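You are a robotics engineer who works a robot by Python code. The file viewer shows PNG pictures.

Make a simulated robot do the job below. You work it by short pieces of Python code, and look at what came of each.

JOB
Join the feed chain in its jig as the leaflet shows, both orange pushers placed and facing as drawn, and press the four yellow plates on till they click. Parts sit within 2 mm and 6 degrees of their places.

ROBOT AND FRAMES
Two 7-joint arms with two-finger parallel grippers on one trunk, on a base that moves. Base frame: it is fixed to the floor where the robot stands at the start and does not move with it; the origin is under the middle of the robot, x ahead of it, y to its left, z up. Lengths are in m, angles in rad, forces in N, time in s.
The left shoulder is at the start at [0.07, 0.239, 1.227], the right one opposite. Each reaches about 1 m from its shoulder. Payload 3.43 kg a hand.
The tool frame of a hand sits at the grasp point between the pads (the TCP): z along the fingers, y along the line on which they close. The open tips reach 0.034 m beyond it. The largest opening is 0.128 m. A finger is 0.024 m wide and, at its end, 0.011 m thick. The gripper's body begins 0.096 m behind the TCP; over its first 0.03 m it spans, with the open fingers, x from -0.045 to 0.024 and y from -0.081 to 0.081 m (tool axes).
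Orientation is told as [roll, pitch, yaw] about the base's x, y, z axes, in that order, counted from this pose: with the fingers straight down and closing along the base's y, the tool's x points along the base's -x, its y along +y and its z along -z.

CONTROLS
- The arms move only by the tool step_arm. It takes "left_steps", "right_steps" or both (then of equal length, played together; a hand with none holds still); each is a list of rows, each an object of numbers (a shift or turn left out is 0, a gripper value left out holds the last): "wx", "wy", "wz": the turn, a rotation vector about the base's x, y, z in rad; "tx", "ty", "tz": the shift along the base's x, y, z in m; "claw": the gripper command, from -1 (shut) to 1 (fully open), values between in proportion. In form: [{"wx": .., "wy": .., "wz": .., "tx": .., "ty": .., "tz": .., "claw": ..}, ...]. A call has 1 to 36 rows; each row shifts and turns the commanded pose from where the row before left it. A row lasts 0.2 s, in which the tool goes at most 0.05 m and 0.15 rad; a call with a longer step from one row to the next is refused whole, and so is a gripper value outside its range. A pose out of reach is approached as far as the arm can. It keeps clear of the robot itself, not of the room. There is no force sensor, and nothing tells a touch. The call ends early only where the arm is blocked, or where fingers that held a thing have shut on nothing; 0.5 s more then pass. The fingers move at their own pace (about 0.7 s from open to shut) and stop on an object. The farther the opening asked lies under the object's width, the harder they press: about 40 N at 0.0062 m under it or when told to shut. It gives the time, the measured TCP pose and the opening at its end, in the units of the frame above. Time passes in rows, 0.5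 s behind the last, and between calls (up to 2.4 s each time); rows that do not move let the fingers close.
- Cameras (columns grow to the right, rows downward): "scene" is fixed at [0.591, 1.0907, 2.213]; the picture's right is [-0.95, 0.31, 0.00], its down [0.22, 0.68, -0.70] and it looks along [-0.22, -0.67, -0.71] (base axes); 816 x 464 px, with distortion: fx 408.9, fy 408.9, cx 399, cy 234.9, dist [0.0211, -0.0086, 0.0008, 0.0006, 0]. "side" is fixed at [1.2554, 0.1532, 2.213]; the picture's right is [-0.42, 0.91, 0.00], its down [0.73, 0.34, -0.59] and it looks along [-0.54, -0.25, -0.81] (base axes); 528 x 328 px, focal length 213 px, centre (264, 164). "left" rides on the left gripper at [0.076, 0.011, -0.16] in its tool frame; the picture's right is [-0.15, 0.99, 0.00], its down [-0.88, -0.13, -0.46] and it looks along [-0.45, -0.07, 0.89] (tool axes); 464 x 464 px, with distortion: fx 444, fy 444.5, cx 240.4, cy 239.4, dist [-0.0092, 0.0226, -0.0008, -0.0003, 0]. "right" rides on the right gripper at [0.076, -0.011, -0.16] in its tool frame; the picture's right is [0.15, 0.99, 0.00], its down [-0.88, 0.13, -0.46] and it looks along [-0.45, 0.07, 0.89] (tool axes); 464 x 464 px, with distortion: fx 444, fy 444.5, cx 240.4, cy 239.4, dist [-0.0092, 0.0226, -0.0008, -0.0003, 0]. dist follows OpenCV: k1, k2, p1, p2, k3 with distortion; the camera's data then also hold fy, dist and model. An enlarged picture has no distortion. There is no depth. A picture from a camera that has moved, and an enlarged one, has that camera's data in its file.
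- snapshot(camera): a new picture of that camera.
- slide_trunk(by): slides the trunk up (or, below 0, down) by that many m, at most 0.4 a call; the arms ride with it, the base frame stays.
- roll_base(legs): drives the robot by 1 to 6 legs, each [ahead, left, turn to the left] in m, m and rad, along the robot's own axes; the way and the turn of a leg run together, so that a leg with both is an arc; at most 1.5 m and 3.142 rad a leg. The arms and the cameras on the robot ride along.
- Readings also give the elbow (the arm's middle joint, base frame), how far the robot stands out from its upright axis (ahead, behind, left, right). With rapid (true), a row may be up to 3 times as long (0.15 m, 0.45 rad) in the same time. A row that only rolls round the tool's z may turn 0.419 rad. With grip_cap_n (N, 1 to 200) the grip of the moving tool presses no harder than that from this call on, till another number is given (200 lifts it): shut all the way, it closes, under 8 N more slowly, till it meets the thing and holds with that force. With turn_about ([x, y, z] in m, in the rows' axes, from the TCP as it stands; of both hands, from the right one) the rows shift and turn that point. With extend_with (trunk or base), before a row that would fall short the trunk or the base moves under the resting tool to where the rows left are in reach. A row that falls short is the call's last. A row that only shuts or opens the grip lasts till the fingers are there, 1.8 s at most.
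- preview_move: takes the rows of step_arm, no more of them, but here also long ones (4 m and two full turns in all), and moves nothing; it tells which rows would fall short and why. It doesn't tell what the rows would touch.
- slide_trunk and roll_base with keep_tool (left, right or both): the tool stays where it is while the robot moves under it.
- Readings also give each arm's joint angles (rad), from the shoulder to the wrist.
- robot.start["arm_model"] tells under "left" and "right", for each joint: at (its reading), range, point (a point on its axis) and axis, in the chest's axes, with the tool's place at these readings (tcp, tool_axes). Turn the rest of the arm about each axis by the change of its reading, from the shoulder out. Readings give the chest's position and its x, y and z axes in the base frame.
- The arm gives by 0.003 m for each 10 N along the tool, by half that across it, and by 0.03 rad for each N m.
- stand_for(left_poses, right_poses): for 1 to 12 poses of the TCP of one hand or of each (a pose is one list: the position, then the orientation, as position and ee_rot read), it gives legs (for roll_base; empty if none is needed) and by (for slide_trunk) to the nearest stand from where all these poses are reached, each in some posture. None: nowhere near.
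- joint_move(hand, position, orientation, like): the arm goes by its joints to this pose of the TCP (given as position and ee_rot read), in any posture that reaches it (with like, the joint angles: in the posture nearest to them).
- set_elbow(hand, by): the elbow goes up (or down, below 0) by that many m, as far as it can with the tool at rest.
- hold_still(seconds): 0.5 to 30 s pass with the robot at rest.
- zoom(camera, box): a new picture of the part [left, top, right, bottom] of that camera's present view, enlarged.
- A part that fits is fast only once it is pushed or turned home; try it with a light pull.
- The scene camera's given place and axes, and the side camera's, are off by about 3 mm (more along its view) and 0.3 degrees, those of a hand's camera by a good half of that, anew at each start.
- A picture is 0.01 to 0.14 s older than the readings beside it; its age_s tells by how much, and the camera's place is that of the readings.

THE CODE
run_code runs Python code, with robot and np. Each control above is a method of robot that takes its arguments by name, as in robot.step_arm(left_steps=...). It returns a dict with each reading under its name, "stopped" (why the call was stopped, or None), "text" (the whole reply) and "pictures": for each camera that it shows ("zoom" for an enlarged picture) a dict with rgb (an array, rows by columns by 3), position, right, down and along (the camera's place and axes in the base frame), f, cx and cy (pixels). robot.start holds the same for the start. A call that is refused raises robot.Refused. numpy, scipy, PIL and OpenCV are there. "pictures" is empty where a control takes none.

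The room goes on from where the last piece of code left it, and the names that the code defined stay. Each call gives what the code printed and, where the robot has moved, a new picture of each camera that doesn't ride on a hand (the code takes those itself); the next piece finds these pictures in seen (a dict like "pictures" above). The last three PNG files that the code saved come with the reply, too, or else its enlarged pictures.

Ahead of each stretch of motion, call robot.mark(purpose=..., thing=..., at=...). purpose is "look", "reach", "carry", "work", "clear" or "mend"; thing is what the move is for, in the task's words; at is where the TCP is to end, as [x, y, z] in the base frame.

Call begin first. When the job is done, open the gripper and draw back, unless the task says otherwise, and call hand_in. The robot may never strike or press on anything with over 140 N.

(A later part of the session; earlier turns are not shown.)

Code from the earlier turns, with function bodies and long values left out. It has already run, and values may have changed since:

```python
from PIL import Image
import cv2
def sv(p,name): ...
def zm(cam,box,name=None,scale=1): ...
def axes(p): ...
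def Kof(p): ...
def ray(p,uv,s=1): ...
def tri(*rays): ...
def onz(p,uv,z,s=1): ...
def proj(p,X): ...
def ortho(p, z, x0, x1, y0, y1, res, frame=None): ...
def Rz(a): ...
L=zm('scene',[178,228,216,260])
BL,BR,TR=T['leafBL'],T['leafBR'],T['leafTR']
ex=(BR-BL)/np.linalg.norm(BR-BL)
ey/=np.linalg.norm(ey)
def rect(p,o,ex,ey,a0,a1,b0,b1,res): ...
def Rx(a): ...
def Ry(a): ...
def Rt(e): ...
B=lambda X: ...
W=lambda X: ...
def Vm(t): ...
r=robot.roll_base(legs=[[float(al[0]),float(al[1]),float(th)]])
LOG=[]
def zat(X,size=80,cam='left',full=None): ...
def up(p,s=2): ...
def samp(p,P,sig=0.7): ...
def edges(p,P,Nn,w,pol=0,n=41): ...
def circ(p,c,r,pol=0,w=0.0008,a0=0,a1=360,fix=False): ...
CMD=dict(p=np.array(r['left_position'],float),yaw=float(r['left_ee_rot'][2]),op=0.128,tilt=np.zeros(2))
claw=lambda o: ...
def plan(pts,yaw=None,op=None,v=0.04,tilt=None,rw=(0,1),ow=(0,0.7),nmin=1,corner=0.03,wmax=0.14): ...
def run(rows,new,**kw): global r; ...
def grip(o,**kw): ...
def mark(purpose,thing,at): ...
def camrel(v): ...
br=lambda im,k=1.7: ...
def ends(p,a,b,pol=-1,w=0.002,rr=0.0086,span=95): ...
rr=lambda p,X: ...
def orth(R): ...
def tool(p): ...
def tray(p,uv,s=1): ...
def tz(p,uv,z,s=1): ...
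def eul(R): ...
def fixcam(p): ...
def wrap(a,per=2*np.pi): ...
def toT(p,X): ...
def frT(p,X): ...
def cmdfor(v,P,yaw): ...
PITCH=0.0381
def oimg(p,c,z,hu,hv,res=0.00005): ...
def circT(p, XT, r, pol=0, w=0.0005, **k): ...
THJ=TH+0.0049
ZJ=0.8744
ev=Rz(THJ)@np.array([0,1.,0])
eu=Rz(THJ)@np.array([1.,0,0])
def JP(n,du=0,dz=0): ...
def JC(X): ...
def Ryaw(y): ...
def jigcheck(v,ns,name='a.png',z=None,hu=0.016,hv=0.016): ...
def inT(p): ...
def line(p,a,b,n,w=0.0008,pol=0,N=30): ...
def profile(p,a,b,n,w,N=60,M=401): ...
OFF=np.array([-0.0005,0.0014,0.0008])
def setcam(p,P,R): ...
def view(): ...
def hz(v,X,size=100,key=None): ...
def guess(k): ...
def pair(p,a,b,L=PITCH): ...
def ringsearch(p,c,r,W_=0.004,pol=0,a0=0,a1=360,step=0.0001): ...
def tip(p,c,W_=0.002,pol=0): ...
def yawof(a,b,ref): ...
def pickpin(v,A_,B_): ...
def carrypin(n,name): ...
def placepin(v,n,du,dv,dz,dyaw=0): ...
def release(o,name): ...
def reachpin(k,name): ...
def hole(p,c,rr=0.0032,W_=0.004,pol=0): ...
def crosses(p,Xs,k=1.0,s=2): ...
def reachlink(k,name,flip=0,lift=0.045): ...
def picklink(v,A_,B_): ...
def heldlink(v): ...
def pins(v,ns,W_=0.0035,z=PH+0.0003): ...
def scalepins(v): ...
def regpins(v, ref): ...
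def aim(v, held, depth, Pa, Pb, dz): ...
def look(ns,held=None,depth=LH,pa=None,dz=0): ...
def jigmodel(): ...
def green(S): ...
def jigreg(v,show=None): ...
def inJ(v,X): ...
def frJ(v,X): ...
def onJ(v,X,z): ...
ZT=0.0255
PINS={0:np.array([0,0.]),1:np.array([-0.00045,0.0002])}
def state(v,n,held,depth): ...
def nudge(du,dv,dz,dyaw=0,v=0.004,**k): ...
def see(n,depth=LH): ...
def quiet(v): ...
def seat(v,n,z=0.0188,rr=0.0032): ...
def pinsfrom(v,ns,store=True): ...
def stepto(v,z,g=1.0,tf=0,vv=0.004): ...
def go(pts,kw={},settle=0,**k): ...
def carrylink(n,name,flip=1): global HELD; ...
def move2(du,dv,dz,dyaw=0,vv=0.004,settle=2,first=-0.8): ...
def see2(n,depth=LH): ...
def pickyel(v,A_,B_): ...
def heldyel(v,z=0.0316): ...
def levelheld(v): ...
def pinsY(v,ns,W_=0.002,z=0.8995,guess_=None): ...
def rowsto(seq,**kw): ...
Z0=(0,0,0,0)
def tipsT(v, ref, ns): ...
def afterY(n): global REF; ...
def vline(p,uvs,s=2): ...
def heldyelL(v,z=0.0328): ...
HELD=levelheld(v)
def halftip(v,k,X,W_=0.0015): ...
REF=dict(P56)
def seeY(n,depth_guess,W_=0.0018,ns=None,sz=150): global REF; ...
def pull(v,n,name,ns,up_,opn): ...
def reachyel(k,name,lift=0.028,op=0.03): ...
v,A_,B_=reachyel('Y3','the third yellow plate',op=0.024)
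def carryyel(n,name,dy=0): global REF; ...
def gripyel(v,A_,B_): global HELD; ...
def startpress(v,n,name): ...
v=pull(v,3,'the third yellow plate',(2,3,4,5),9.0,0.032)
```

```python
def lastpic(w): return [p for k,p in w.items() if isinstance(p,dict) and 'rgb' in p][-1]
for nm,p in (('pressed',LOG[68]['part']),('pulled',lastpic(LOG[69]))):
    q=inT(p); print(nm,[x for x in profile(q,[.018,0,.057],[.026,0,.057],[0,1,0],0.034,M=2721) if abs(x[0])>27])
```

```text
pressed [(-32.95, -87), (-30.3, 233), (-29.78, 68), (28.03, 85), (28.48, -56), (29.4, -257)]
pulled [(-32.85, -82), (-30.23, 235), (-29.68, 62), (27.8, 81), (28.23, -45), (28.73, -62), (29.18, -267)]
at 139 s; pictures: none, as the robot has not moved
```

```python
v,A_,B_=reachyel('Y4','the fourth yellow plate',op=0.032)
```

```text
t 142.5 rows 16 stopped None | pos [1.0903 0.1386 0.911 ] pos-cmd mm [ 1.1  2.6 -0.2] rot [0.001, 0.002, -0.061] cmd yaw -0.061 open 0.0318 
   q [1.265, 1.543, -1.466, 1.703, -1.607, 1.372, -2.093] chest [0.3071, 0.1202, 1.2255]
view 71 bench [0.7526 0.7985 0.912 ] cam-est [ 1.4  0.6 -2.7] read-est [ 1.6  1.2 -1. ] yaw-cmd 0.0014 tilt fix [-0.0019 -0.002 ]
(np.float64(0.002423083823315646), 0.01914171848271741) (np.float64(0.00242931407334392), 0.017137530570002064) [1.0694 0.1392 0.8647] [1.1074 0.1367 0.8647]
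at 142 s; pictures: scene, side, a.png
```

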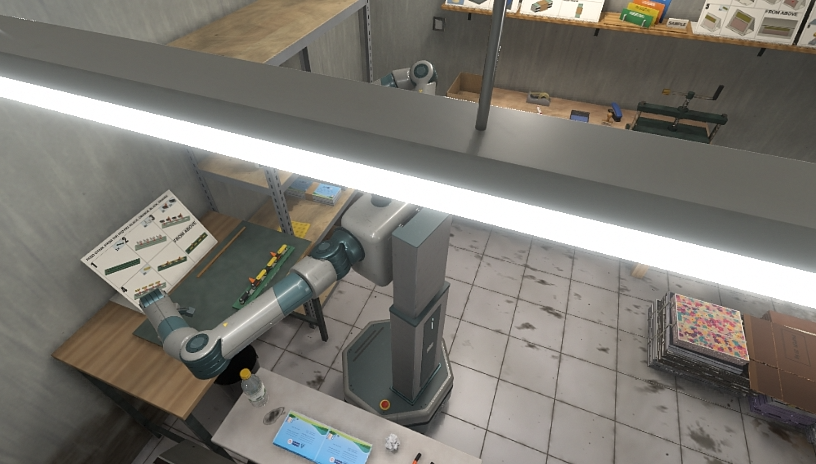

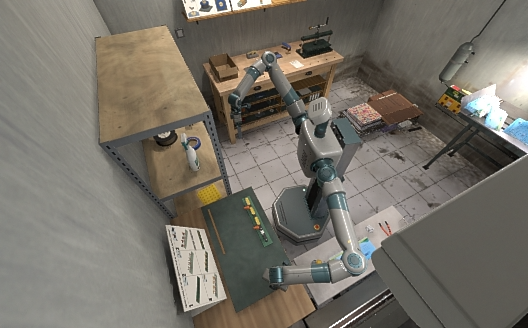

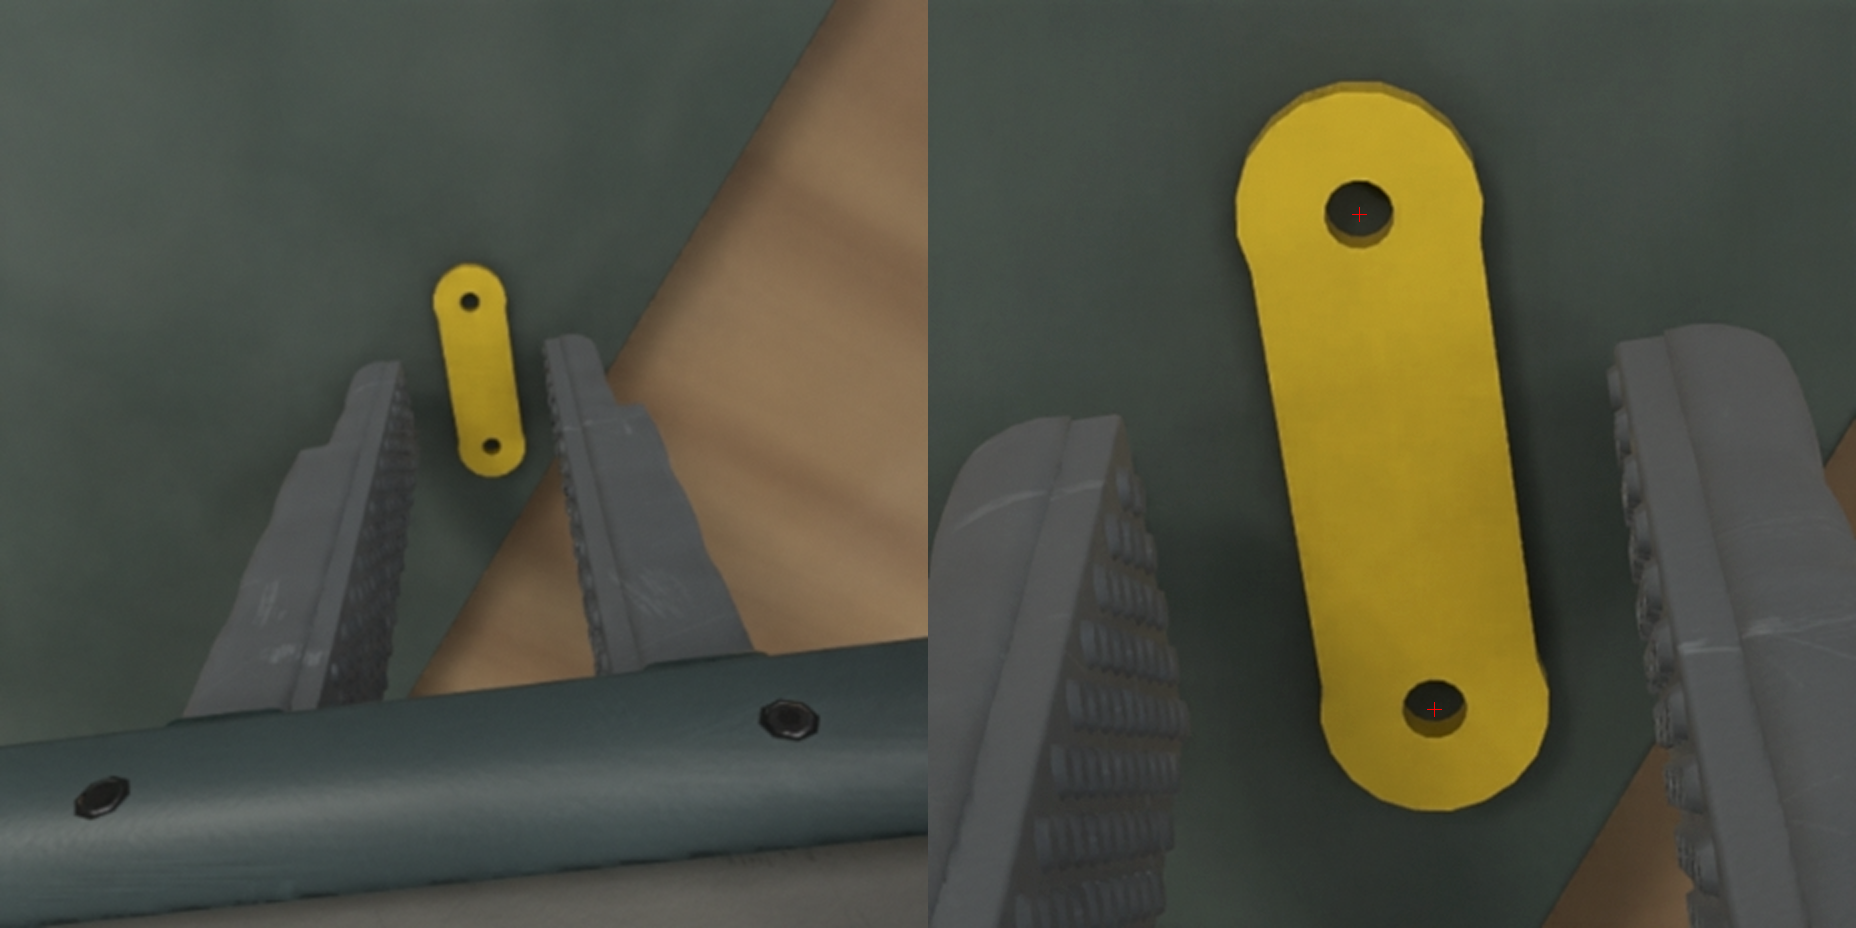

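```python
gripyel(v,A_-[0,0,0.001],B_-[0,0,0.001])
PINS[1]=np.array([-0.0004,-0.00045]); PINS[2]=np.array([-0.0002,-0.00045])
carryyel(1,'the fourth yellow plate onto pins 1 and 2',0.003)
v=seeY(1,-1.0,W_=0.0025)
```

```text
move [ -0.3156   0.491  -17.6595] -0.005752359115876349
t 143.6 rows 4 stopped None | pos [1.0883 0.1373 0.8954] pos-cmd mm [-0.6  0.8  1.9] rot [0.0, 0.0, -0.059] cmd yaw -0.067 open 0.0318 
   q [1.239, 1.536, -1.478, 1.696, -1.616, 1.332, -2.087] chest [0.3072, 0.1209, 1.2263]
t 144.2 rows 1 stopped None | pos [1.0883 0.1373 0.8954] pos-cmd mm [-0.6  0.8  1.9] rot [0.001, 0.0, -0.067] cmd yaw -0.067 open 0.0148 
   q [1.239, 1.536, -1.478, 1.696, -1.614, 1.332, -2.096] chest [0.3073, 0.1208, 1.2262]
view 72 bench [0.7521 0.7987 0.8943] cam-est [ 1.  -1.2  0.6] read-est [-0.1 -0.6  1.1] yaw-cmd 0.0009 tilt fix [-0.     -0.0005]
held [18.4823 -0.117  31.8431] [-19.6177  -0.1158  31.8431] r 2.405 2.402 e 0.014 0.018
[18.4671 -0.1201 31.8924] [-19.6329  -0.1176  31.873 ]
t 147.4 rows 16 stopped None | pos [ 0.8584 -0.0431  0.9378] pos-cmd mm [0.6 0.8 2.7] rot [-0.001, -0.004, 0.888] cmd yaw 0.889 open 0.0148 
   q [1.384, 1.19, -1.513, 2.225, -1.702, 1.522, -0.269] chest [0.306, 0.1207, 1.2292]
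view 73 bench [0.6885 0.5125 0.9359] cam-est [-0.  -1.8 -0.1] read-est [ 1.1 -0.6  1.9] yaw-cmd -0.0004 tilt fix [-0.0022  0.0018]
pin 0 [-1.19 -0.67 26.22] r 1.208 e 0.023 True
pin 1 [ 0.39  1.   26.22] r 1.189 e 0.061 False
pin 2 [-1.2  -0.03 26.22] r 1.174 e 0.067 False
pin 3 [-1.33  0.05 26.22] r 1.204 e 0.009 True
reg res [0. 0.] tip z 0.8996
error to pins u,v,z mm [-0.9354 -0.4799 -2.0676] yaw -0.0018 spacing 38.10
tip z 0.8996
at 147 s; pictures: scene, side, b.png, a.png
```

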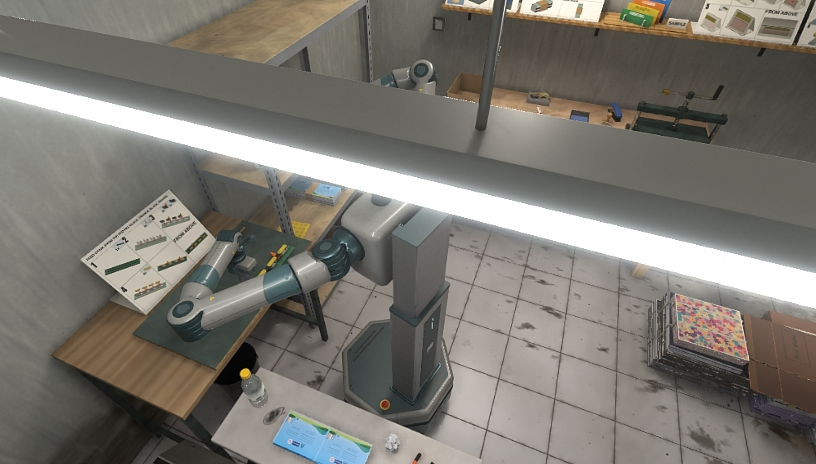

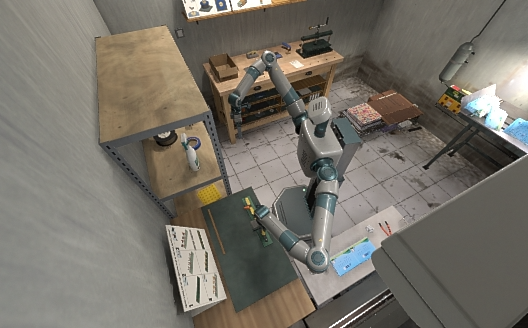

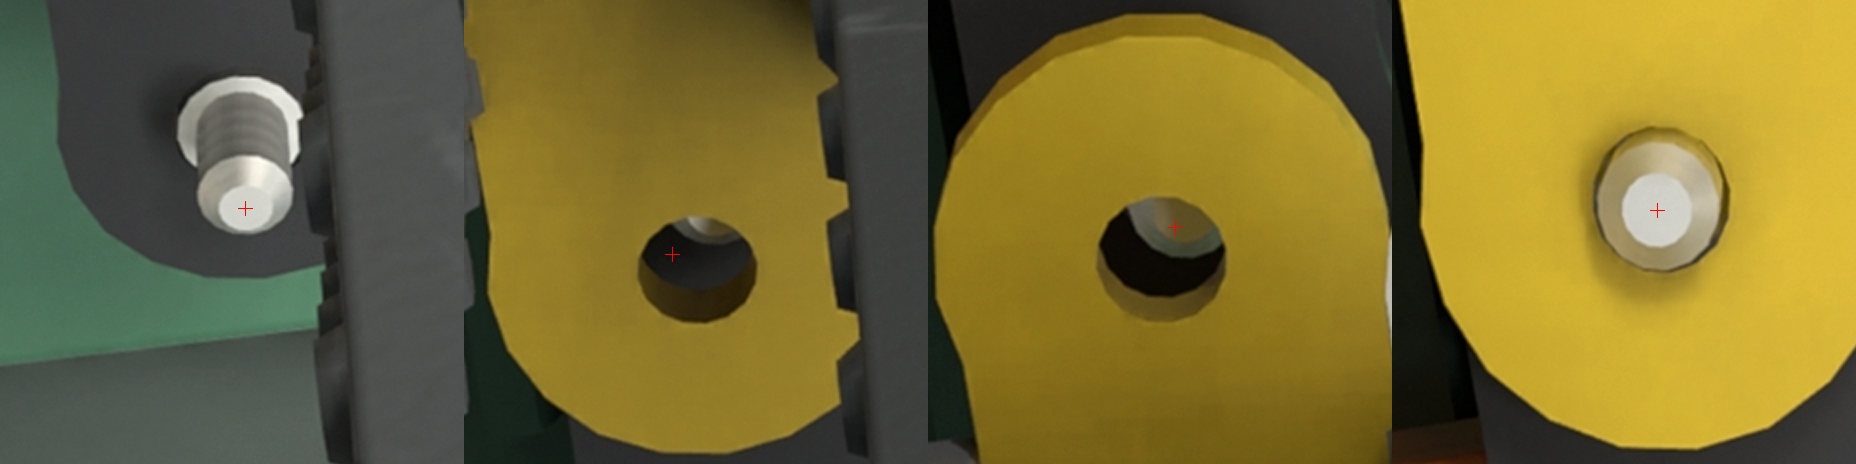

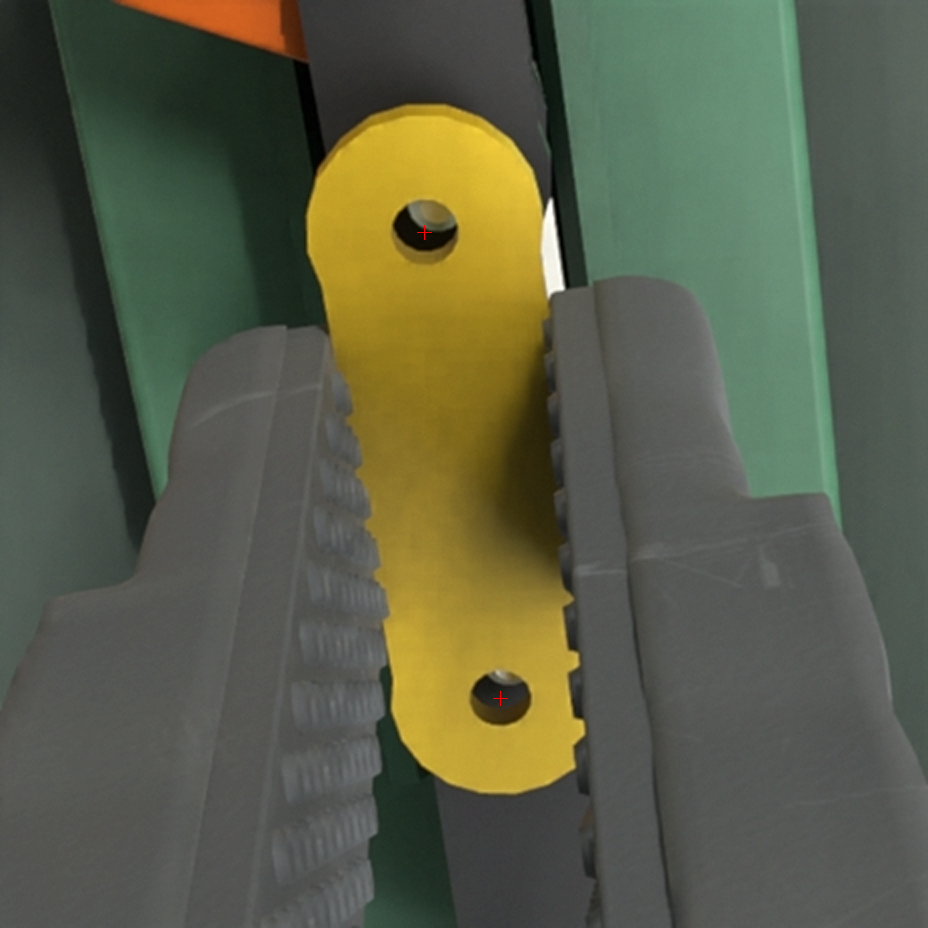

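```python
rowsto([(-0.9,-0.4,-1.7,0),Z0,Z0]); v=seeY(1,-0.3)
if np.hypot(*v['e'][:2])<1.0 and 2 in v['pins']:
    v=startpress(v,1,'the fourth yellow plate')
```

```text
t 148.1 rows 3 stopped None | pos [ 0.8581 -0.0438  0.9351] pos-cmd mm [ 1.3 -0.2  1.7] rot [-0.001, -0.004, 0.888] cmd yaw 0.889 open 0.0148 
   q [1.379, 1.189, -1.515, 2.227, -1.707, 1.52, -0.265] chest [0.306, 0.1205, 1.2292]
view 74 bench [0.6876 0.5121 0.9342] cam-est [ 1.6 -1.6 -0.1] read-est [ 1.8 -1.6  0.9] yaw-cmd -0.0007 tilt fix [-0.0028  0.002 ]
pin 0 [-1.22  0.98 25.22] r 1.222 e 0.018 True
pin 1 [-1.72  0.55 25.22] r 1.219 e 0.008 True
pin 2 [-1.64  0.44 25.22] r 1.218 e 0.009 True
pin 3 [-1.34  0.81 25.22] r 1.211 e 0.009 True
reg res [0.0504 0.0572 0.0498 0.0486] tip z 0.9001
error to pins u,v,z mm [-0.1247  0.5561  0.2347] yaw -0.0000 spacing 38.10
tip z 0.9002
t 149.3 rows 5 stopped None | pos [ 0.8575 -0.0415  0.9313] pos-cmd mm [0.5 1.7 1.2] rot [-0.002, -0.004, 0.888] cmd yaw 0.889 open 0.0148 
   q [1.372, 1.192, -1.518, 2.232, -1.714, 1.513, -0.264] chest [0.306, 0.1205, 1.2292]
view 75 bench [0.6875 0.5126 0.9309] cam-est [ 0.  -0.5 -0.1] read-est [1.  0.3 0.4] yaw-cmd 0.0002 tilt fix [-0.0014  0.0033]
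pin 0 [-0.04  0.8  24.72] r 1.234 e 0.019 True
pin 1 [-1.35  0.43 24.72] r 1.214 e 0.009 True
pin 2 [-1.26  0.23 24.72] r 1.210 e 0.010 True
pin 3 [-0.08  0.44 24.72] r 1.212 e 0.007 True
reg res [0.4177 0.4134 0.4356 0.4311] tip z 0.9000
error to pins u,v,z mm [ 0.2579 -0.228   3.4814] yaw -0.0010 spacing 38.10
tip z 0.9001
t 150.6 rows 6 stopped None | pos [ 0.858  -0.0441  0.9291] pos-cmd mm [ 0.9 -0.5  7.3] rot [-0.006, -0.004, 0.888] cmd yaw 0.889 open 0.0148 
   q [1.365, 1.189, -1.518, 2.225, -1.723, 1.508, -0.269] chest [0.3057, 0.1192, 1.2277]
view 76 bench [0.6878 0.5123 0.9226] cam-est [ 0.3 -1.4  6. ] read-est [ 1.4 -1.9  6.5] yaw-cmd -0.0003 tilt fix [0.0016 0.0059]
pin 0 [-0.68  0.46 19.3 ] r 1.230 e 0.024 True
pin 1 [-1.31 -0.05 19.3 ] r 1.208 e 0.010 True
pin 2 [-1.26 -0.1  19.3 ] r 1.207 e 0.012 True
pin 3 [-0.72  0.35 19.3 ] r 1.210 e 0.010 True
reg res [0.3464 0.364  0.3171 0.3342] tip z 0.8942
error to pins u,v,z mm [-0.0712 -0.0847  5.6606] yaw -0.0015 spacing 38.10
tip z 0.8940
overdrive 6.1
at 151 s; pictures: scene, side, b.png, a.png
```

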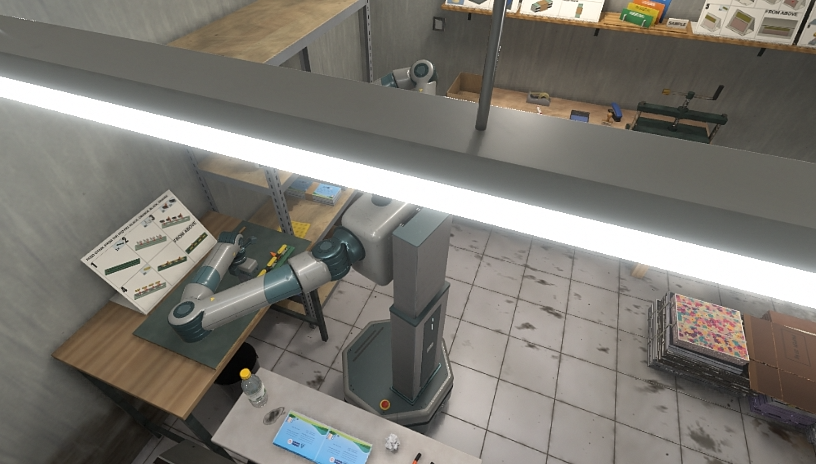

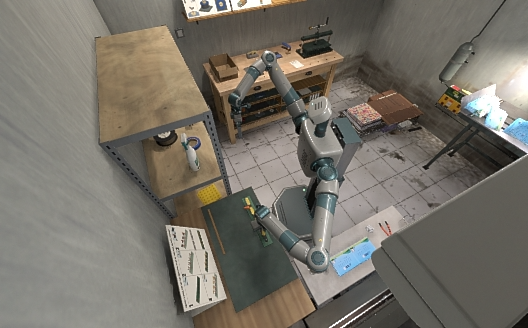

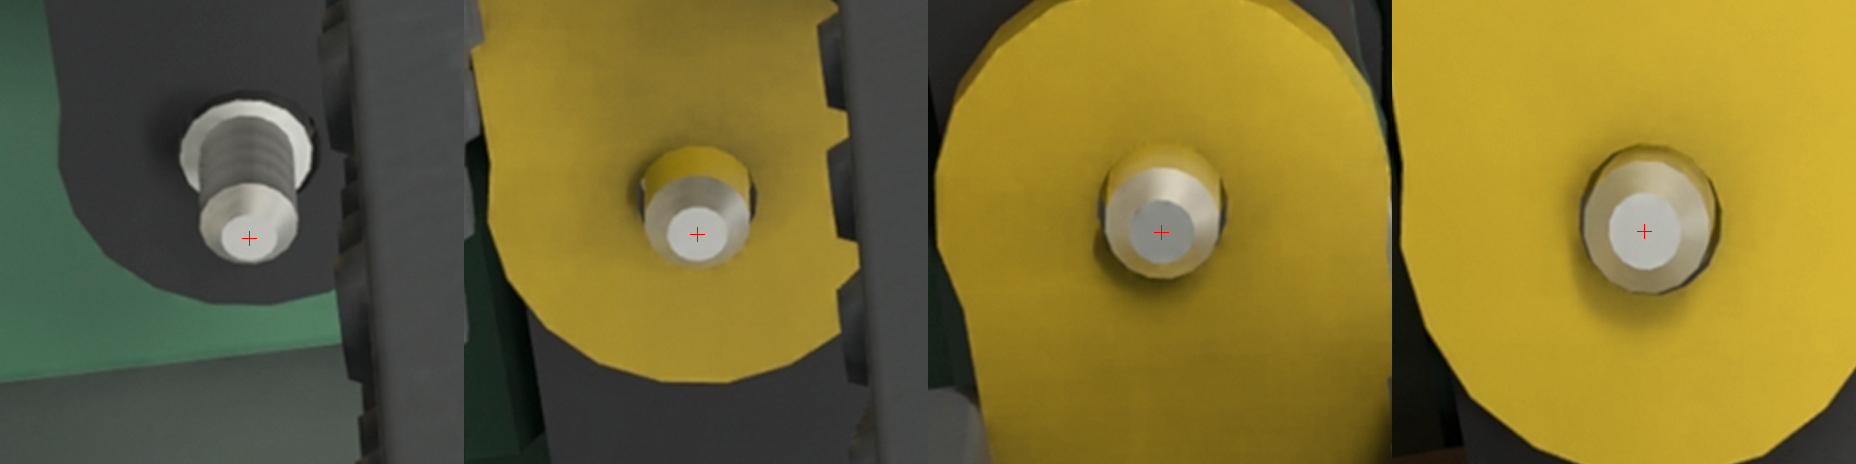

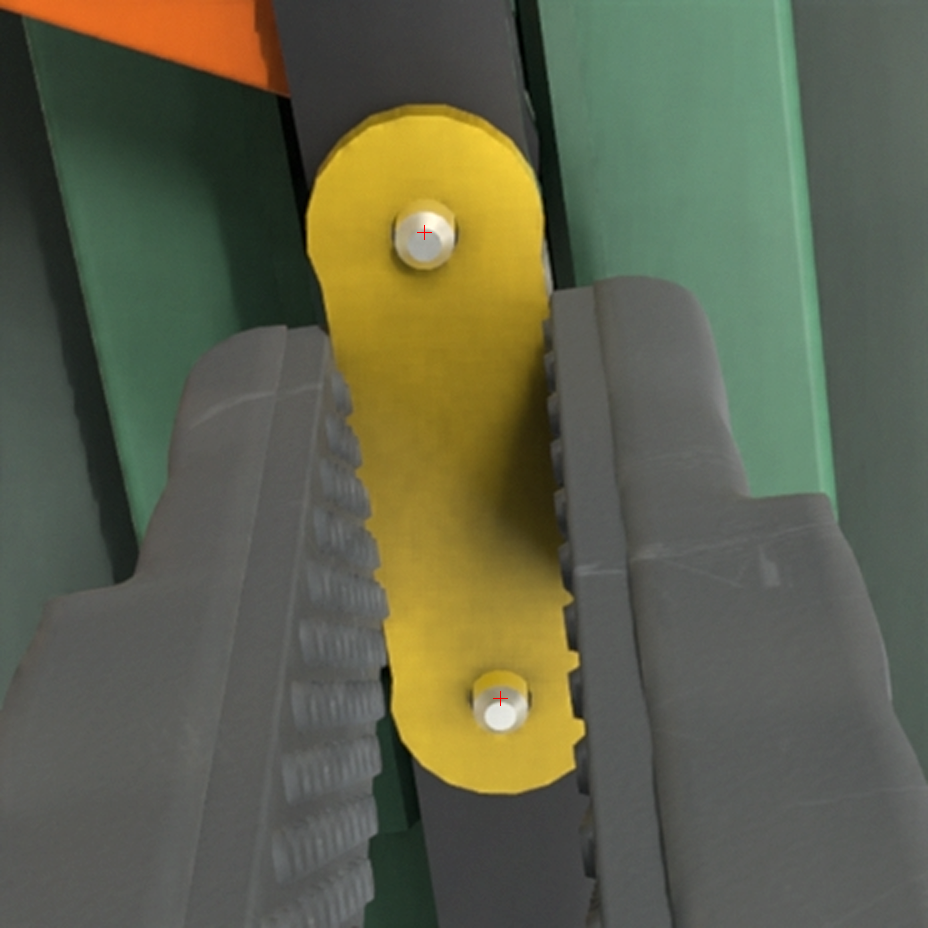

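```python
VPR=v; name='the fourth yellow plate'
mark('work',name+', light pull to check the click',JP(1.5,dz=0.056))
rowsto([(0.2,0.1,3,0),(0.3,0.1,3,0),(0,0,2.4,0),Z0,Z0])
w=view(); t=tipsT(w,VPR,(0,1,2,3)); p=hz(w,frT(w,[0,0,.0325]),150)
for nm,pp in (('pressed',VPR['part']),('pulled',p)):
    print(nm,[x for x in profile(inT(pp),[.012,0,.057],[.02,0,.057],[0,1,0],0.034,M=2721) if abs(x[0])>27])
held=all(np.linalg.norm(t[k]-toT(VPR,VPR['REF'][k]))<0.00015 for k in (1,2)); print('holds',held)
Image.fromarray(br(np.hstack([up(VPR['part']),up(p)]),1.3)).save('a.png')
```

```text
t 151.7 rows 5 stopped None | pos [ 0.8579 -0.0437  0.9295] pos-cmd mm [ 0.3  0.  -0.7] rot [-0.001, -0.004, 0.888] cmd yaw 0.889 open 0.0148 
   q [1.367, 1.19, -1.513, 2.229, -1.716, 1.513, -0.267] chest [0.3064, 0.1189, 1.2273]
view 77 bench [0.6883 0.5125 0.931 ] cam-est [ 0.3  0.6 -1.9] read-est [ 0.8 -1.4 -1.5] yaw-cmd 0.0001 tilt fix [-0.0022  0.0027]
pin 0 moved in the hand view by [1.71 0.17] = rise of hand over it 2.38 r 1.211 e 0.022
pin 1 moved in the hand view by [0.01 0.01] = rise of hand over it 0.01 r 1.210 e 0.011
pin 2 moved in the hand view by [0.03 0.  ] = rise of hand over it 0.08 r 1.208 e 0.008
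pin 3 moved in the hand view by [0.85 0.18] = rise of hand over it 7.54 r 1.201 e 0.008
pressed [(-33.0, -44), (-30.38, 228), (-29.83, 69), (28.2, 98), (28.65, -64), (29.52, -240)]
pulled [(-32.83, -41), (-30.15, 219), (-29.6, 63), (28.05, 97), (28.48, -65), (29.35, -225)]
holds True
at 152 s; pictures: scene, side, b.png, a.png
```

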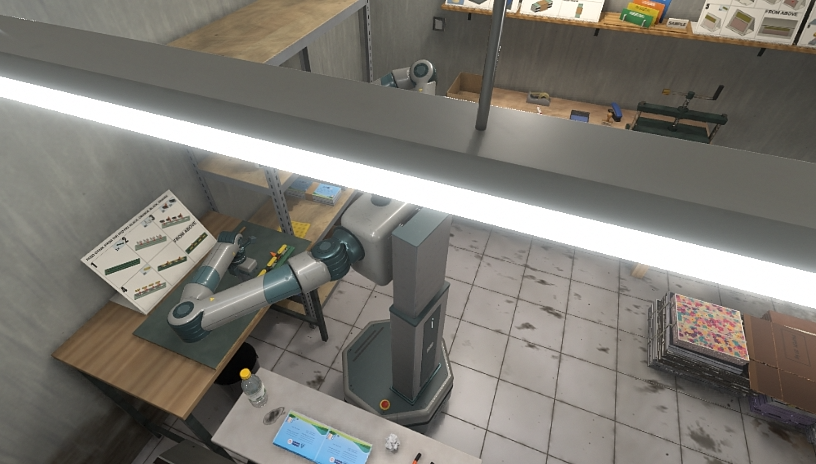

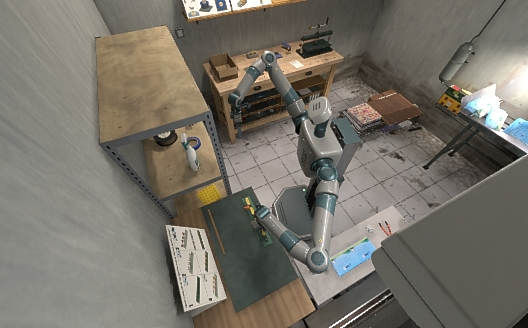

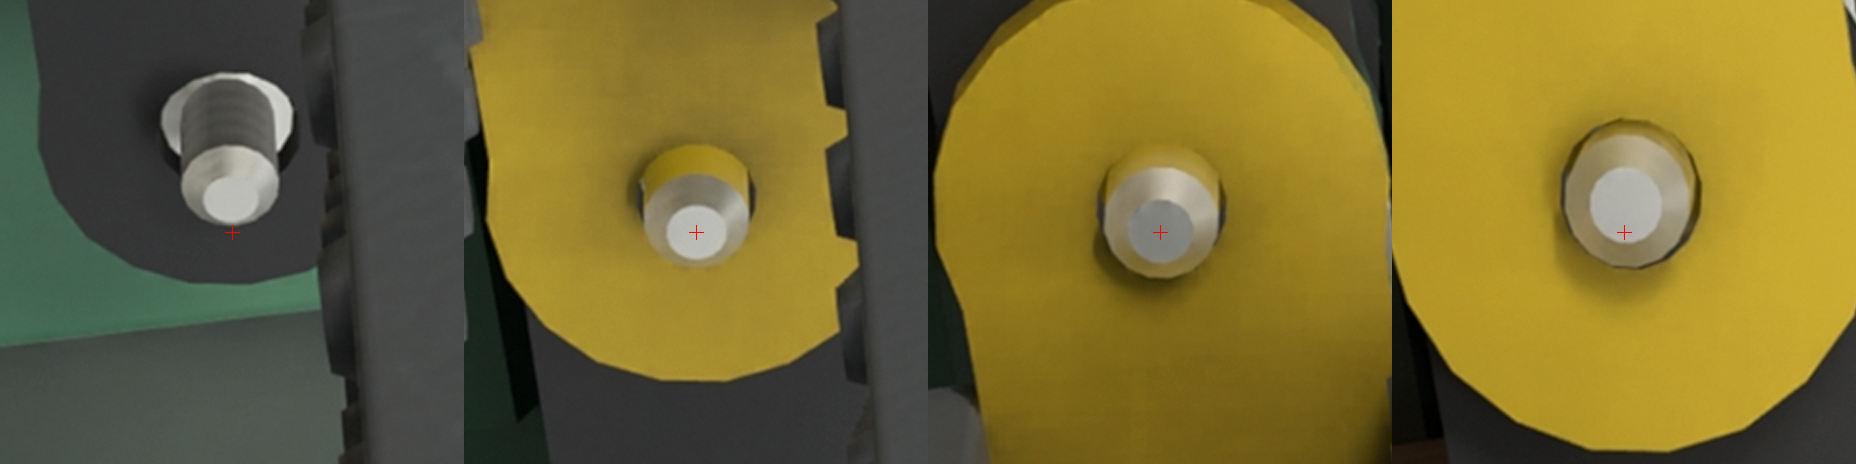

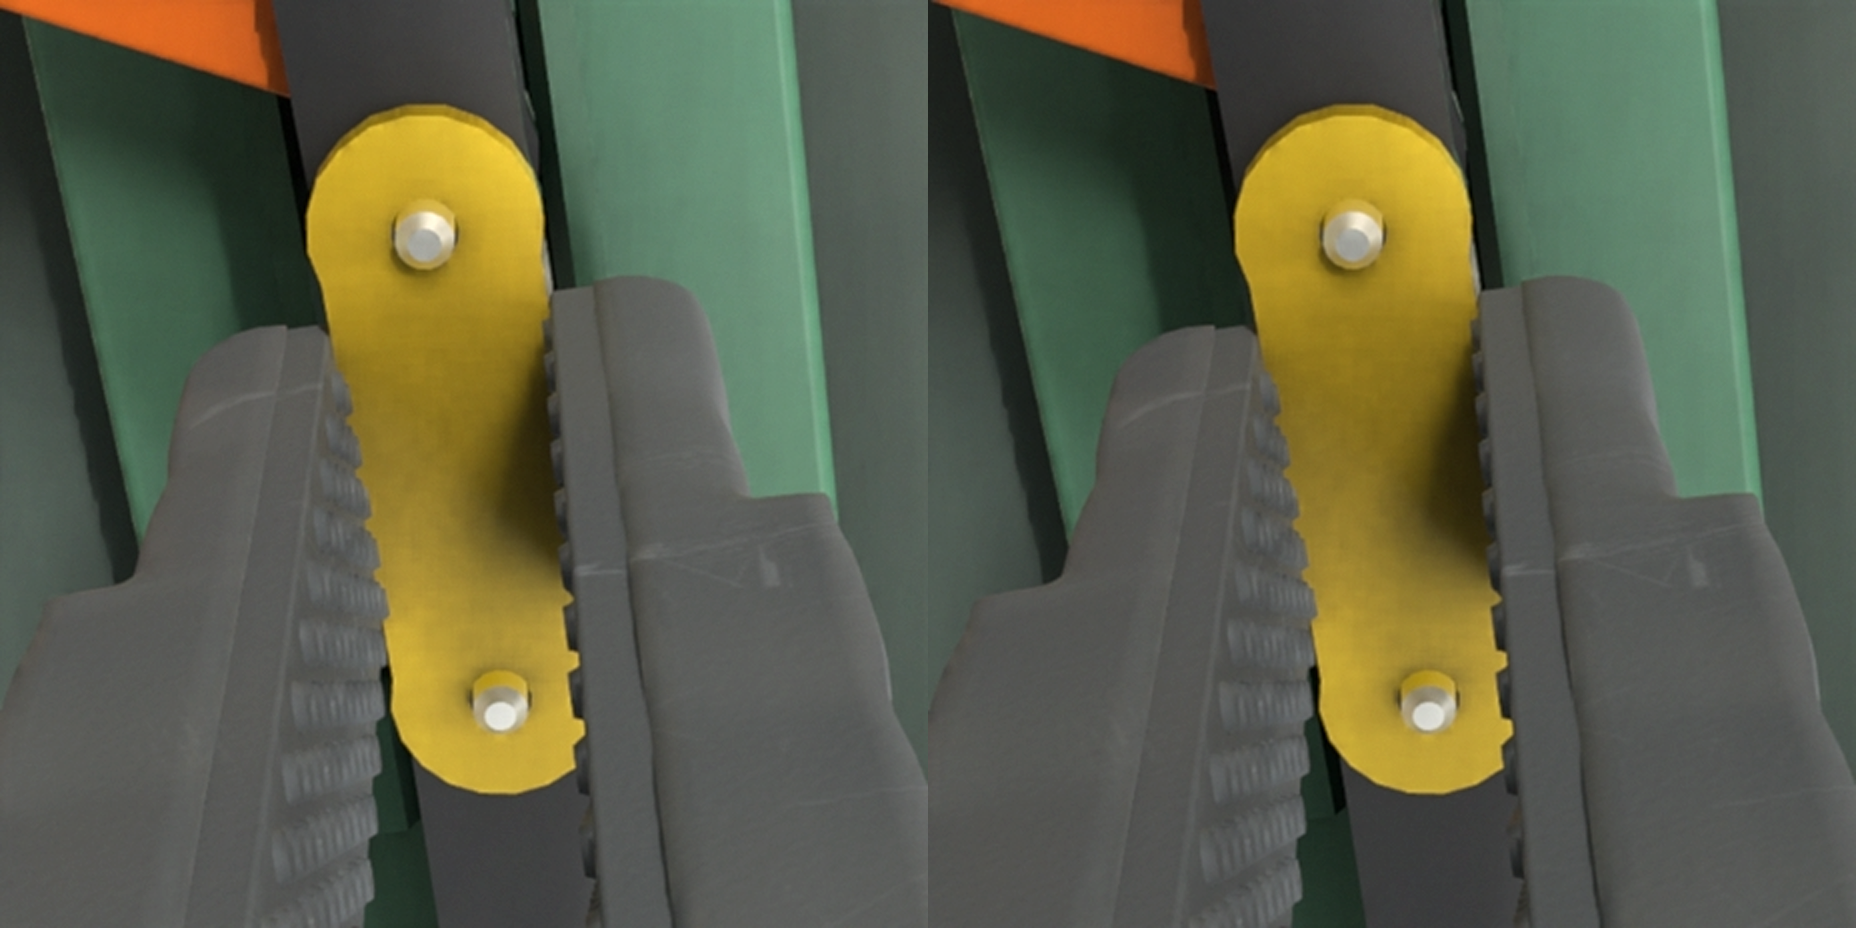

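```python
rowsto([(0.2,-0.2,-1.5,0),(0,0,-1.6,0),Z0])
end=W([0.665,0.31,1.15]); mark('clear','the joined feed chain',end); grip(0.032)
go([CMD['p']+[0,0,0.08],end-OFF],v=0.048,op=0.128,ow=(0.3,0.8),corner=0.04,settle=1)
v=view(); Image.fromarray(br(up(v['full'],3),1.2)).save('a.png')
```

```text
t 152.4 rows 3 stopped None | pos [ 0.859  -0.0417  0.9296] pos-cmd mm [1.4 2.3 2.5] rot [0.001, -0.004, 0.888] cmd yaw 0.889 open 0.0148 
   q [1.365, 1.189, -1.515, 2.222, -1.717, 1.511, -0.271] chest [0.3061, 0.1191, 1.2275]
t 153.0 rows 1 stopped None | pos [ 0.8584 -0.0428  0.9286] pos-cmd mm [0.8 1.2 1.5] rot [0.001, -0.004, 0.888] cmd yaw 0.889 open 0.0318 
   q [1.363, 1.187, -1.515, 2.222, -1.719, 1.511, -0.269] chest [0.3062, 0.119, 1.2274]
t 156.5 rows 13 stopped None | pos [ 0.7106 -0.1842  1.1499] pos-cmd mm [-0.2  1.   0.7] rot [0.002, -0.001, 0.89] cmd yaw 0.889 open 0.1278 
   q [1.78, 0.653, -1.358, 2.08, -1.255, 1.78, 0.176] chest [0.3072, 0.1188, 1.2262]
view 78 bench [0.665 0.31  1.15 ] cam-est [-1.6  0.8 -2. ] read-est [ 0.3 -0.4 -0.1] yaw-cmd 0.0019 tilt fix [-0.002  -0.0017]
at 156 s; pictures: scene, side, a.png
```

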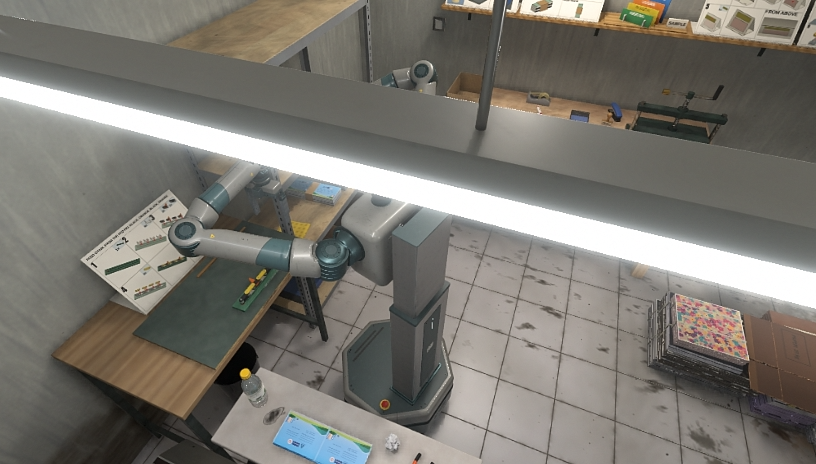

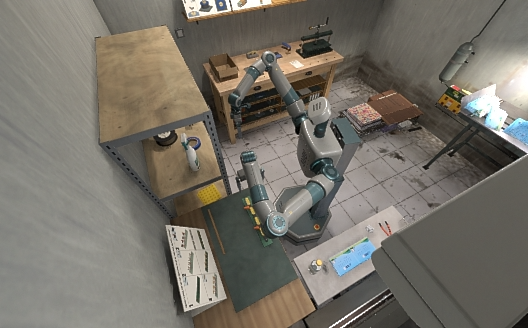

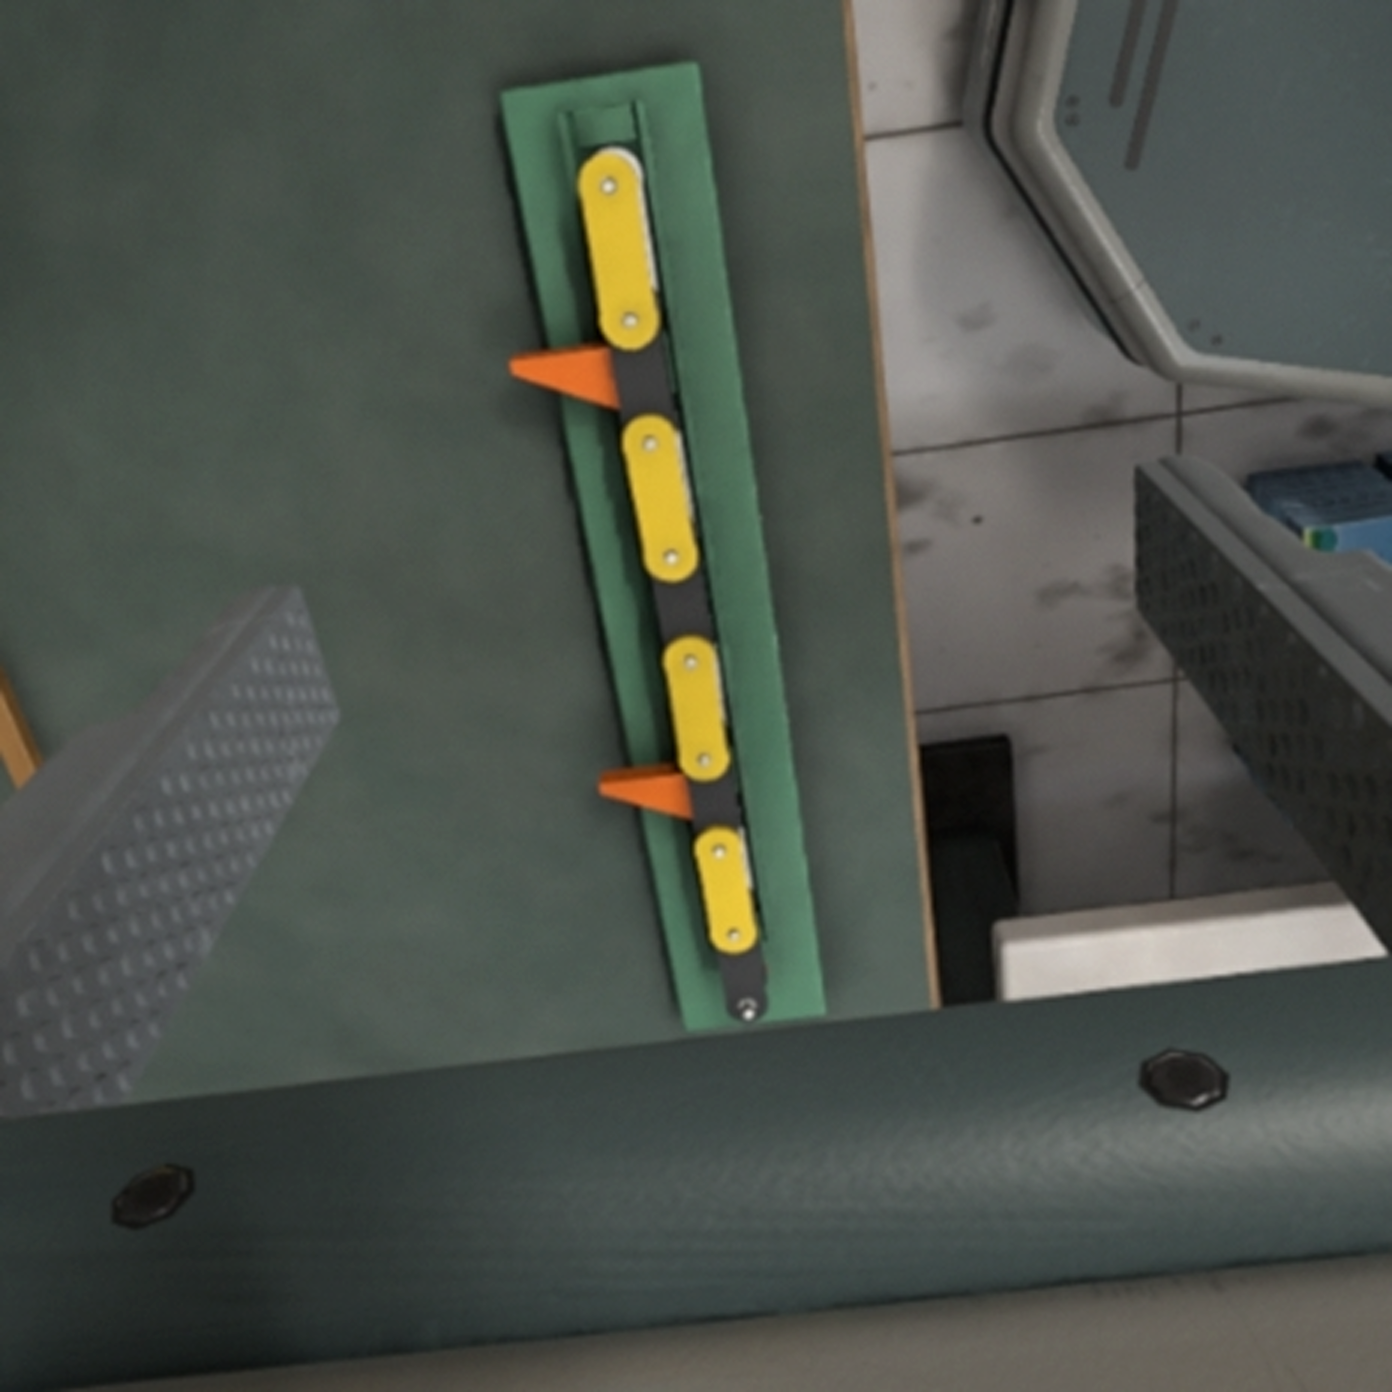

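```python
uvs={0:(749,1012),1:(734,935),2:(719,852),3:(704,760),4:(690,663),5:(671,557),6:(650,443),7:(630,320),8:(608,186)}
FP={}
for k,uv in uvs.items():
    X=onz(v['full'],uv,ZJ+ZT,3); p=hz(v,X,78); t=tip(p,X,0.0012); FP[k]=t[0]; print(k,((JC(t[0])+[0,k*PITCH,0])*1e3).round(2),'r %.2f e %.3f'%(t[1]*1e3,t[2]))
print('pitches',[round(np.linalg.norm(FP[k]-FP[k+1])*1e3,2) for k in range(8)])
o=v['full']['position']; s=PITCH/np.mean([np.linalg.norm(FP[k]-FP[k+1]) for k in (1,3,5,7)]); G={k:JC(o+(X-o)*s)+[0,k*PITCH,0] for k,X in FP.items()}
print('from the red pin',{k:((G[k]-G[0])[:2]*1e3).round(2).tolist() for k in G})
acc=None
for n in (8,6,4,2,0.3):
    p=hz(v,JP(n,dz=0.02),130); im=rect(p,JP(0,dz=0.021),-ev,eu,-0.04,0.35,-0.05,0.06,0.00025)
    m=cv2.erode((im.sum(2)>0).astype(np.uint8),np.ones((9,9)))>0
    if acc is None: acc=np.zeros_like(im)
    acc[m]=im[m]
lf=rect(L,BL,ex,ey,0.2835,0.4145,0.052,0.089,0.131/acc.shape[1])[:,:acc.shape[1]]
Image.fromarray(np.vstack([lf,br(acc[:,:lf.shape[1]],1.2)])).save('a.png')
zm('scene',[222,262,292,314],'b.png',1.7)
zm('side',[160,160,360,328],'c.png',2.2);
```

```text
0 [ 0.15 -0.42 25.5 ] r 1.13 e 0.077
1 [ 1.45  1.95 25.5 ] r 1.23 e 0.045
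2 [ 1.51  1.9  25.5 ] r 1.25 e 0.038
3 [ 1.28  1.65 25.5 ] r 1.22 e 0.028
4 [ 0.39  1.6  25.5 ] r 1.20 e 0.033
5 [ 0.67  1.37 25.5 ] r 1.21 e 0.032
6 [ 1.21  1.33 25.5 ] r 1.21 e 0.021
7 [ 1.    1.33 25.5 ] r 1.21 e 0.015
8 [ 0.31  1.33 25.5 ] r 1.21 e 0.013
pitches [np.float64(35.75), np.float64(38.15), np.float64(38.35), np.float64(38.16), np.float64(38.34), np.float64(38.15), np.float64(38.1), np.float64(38.11)]
from the red pin {0: [0.0, 0.0], 1: [1.3, 2.41], 2: [1.36, 2.4], 3: [1.13, 2.2], 4: [0.24, 2.19], 5: [0.53, 2.0], 6: [1.06, 2.0], 7: [0.85, 2.04], 8: [0.16, 2.08]}
at 156 s; pictures: a.png, b.png, c.png
```

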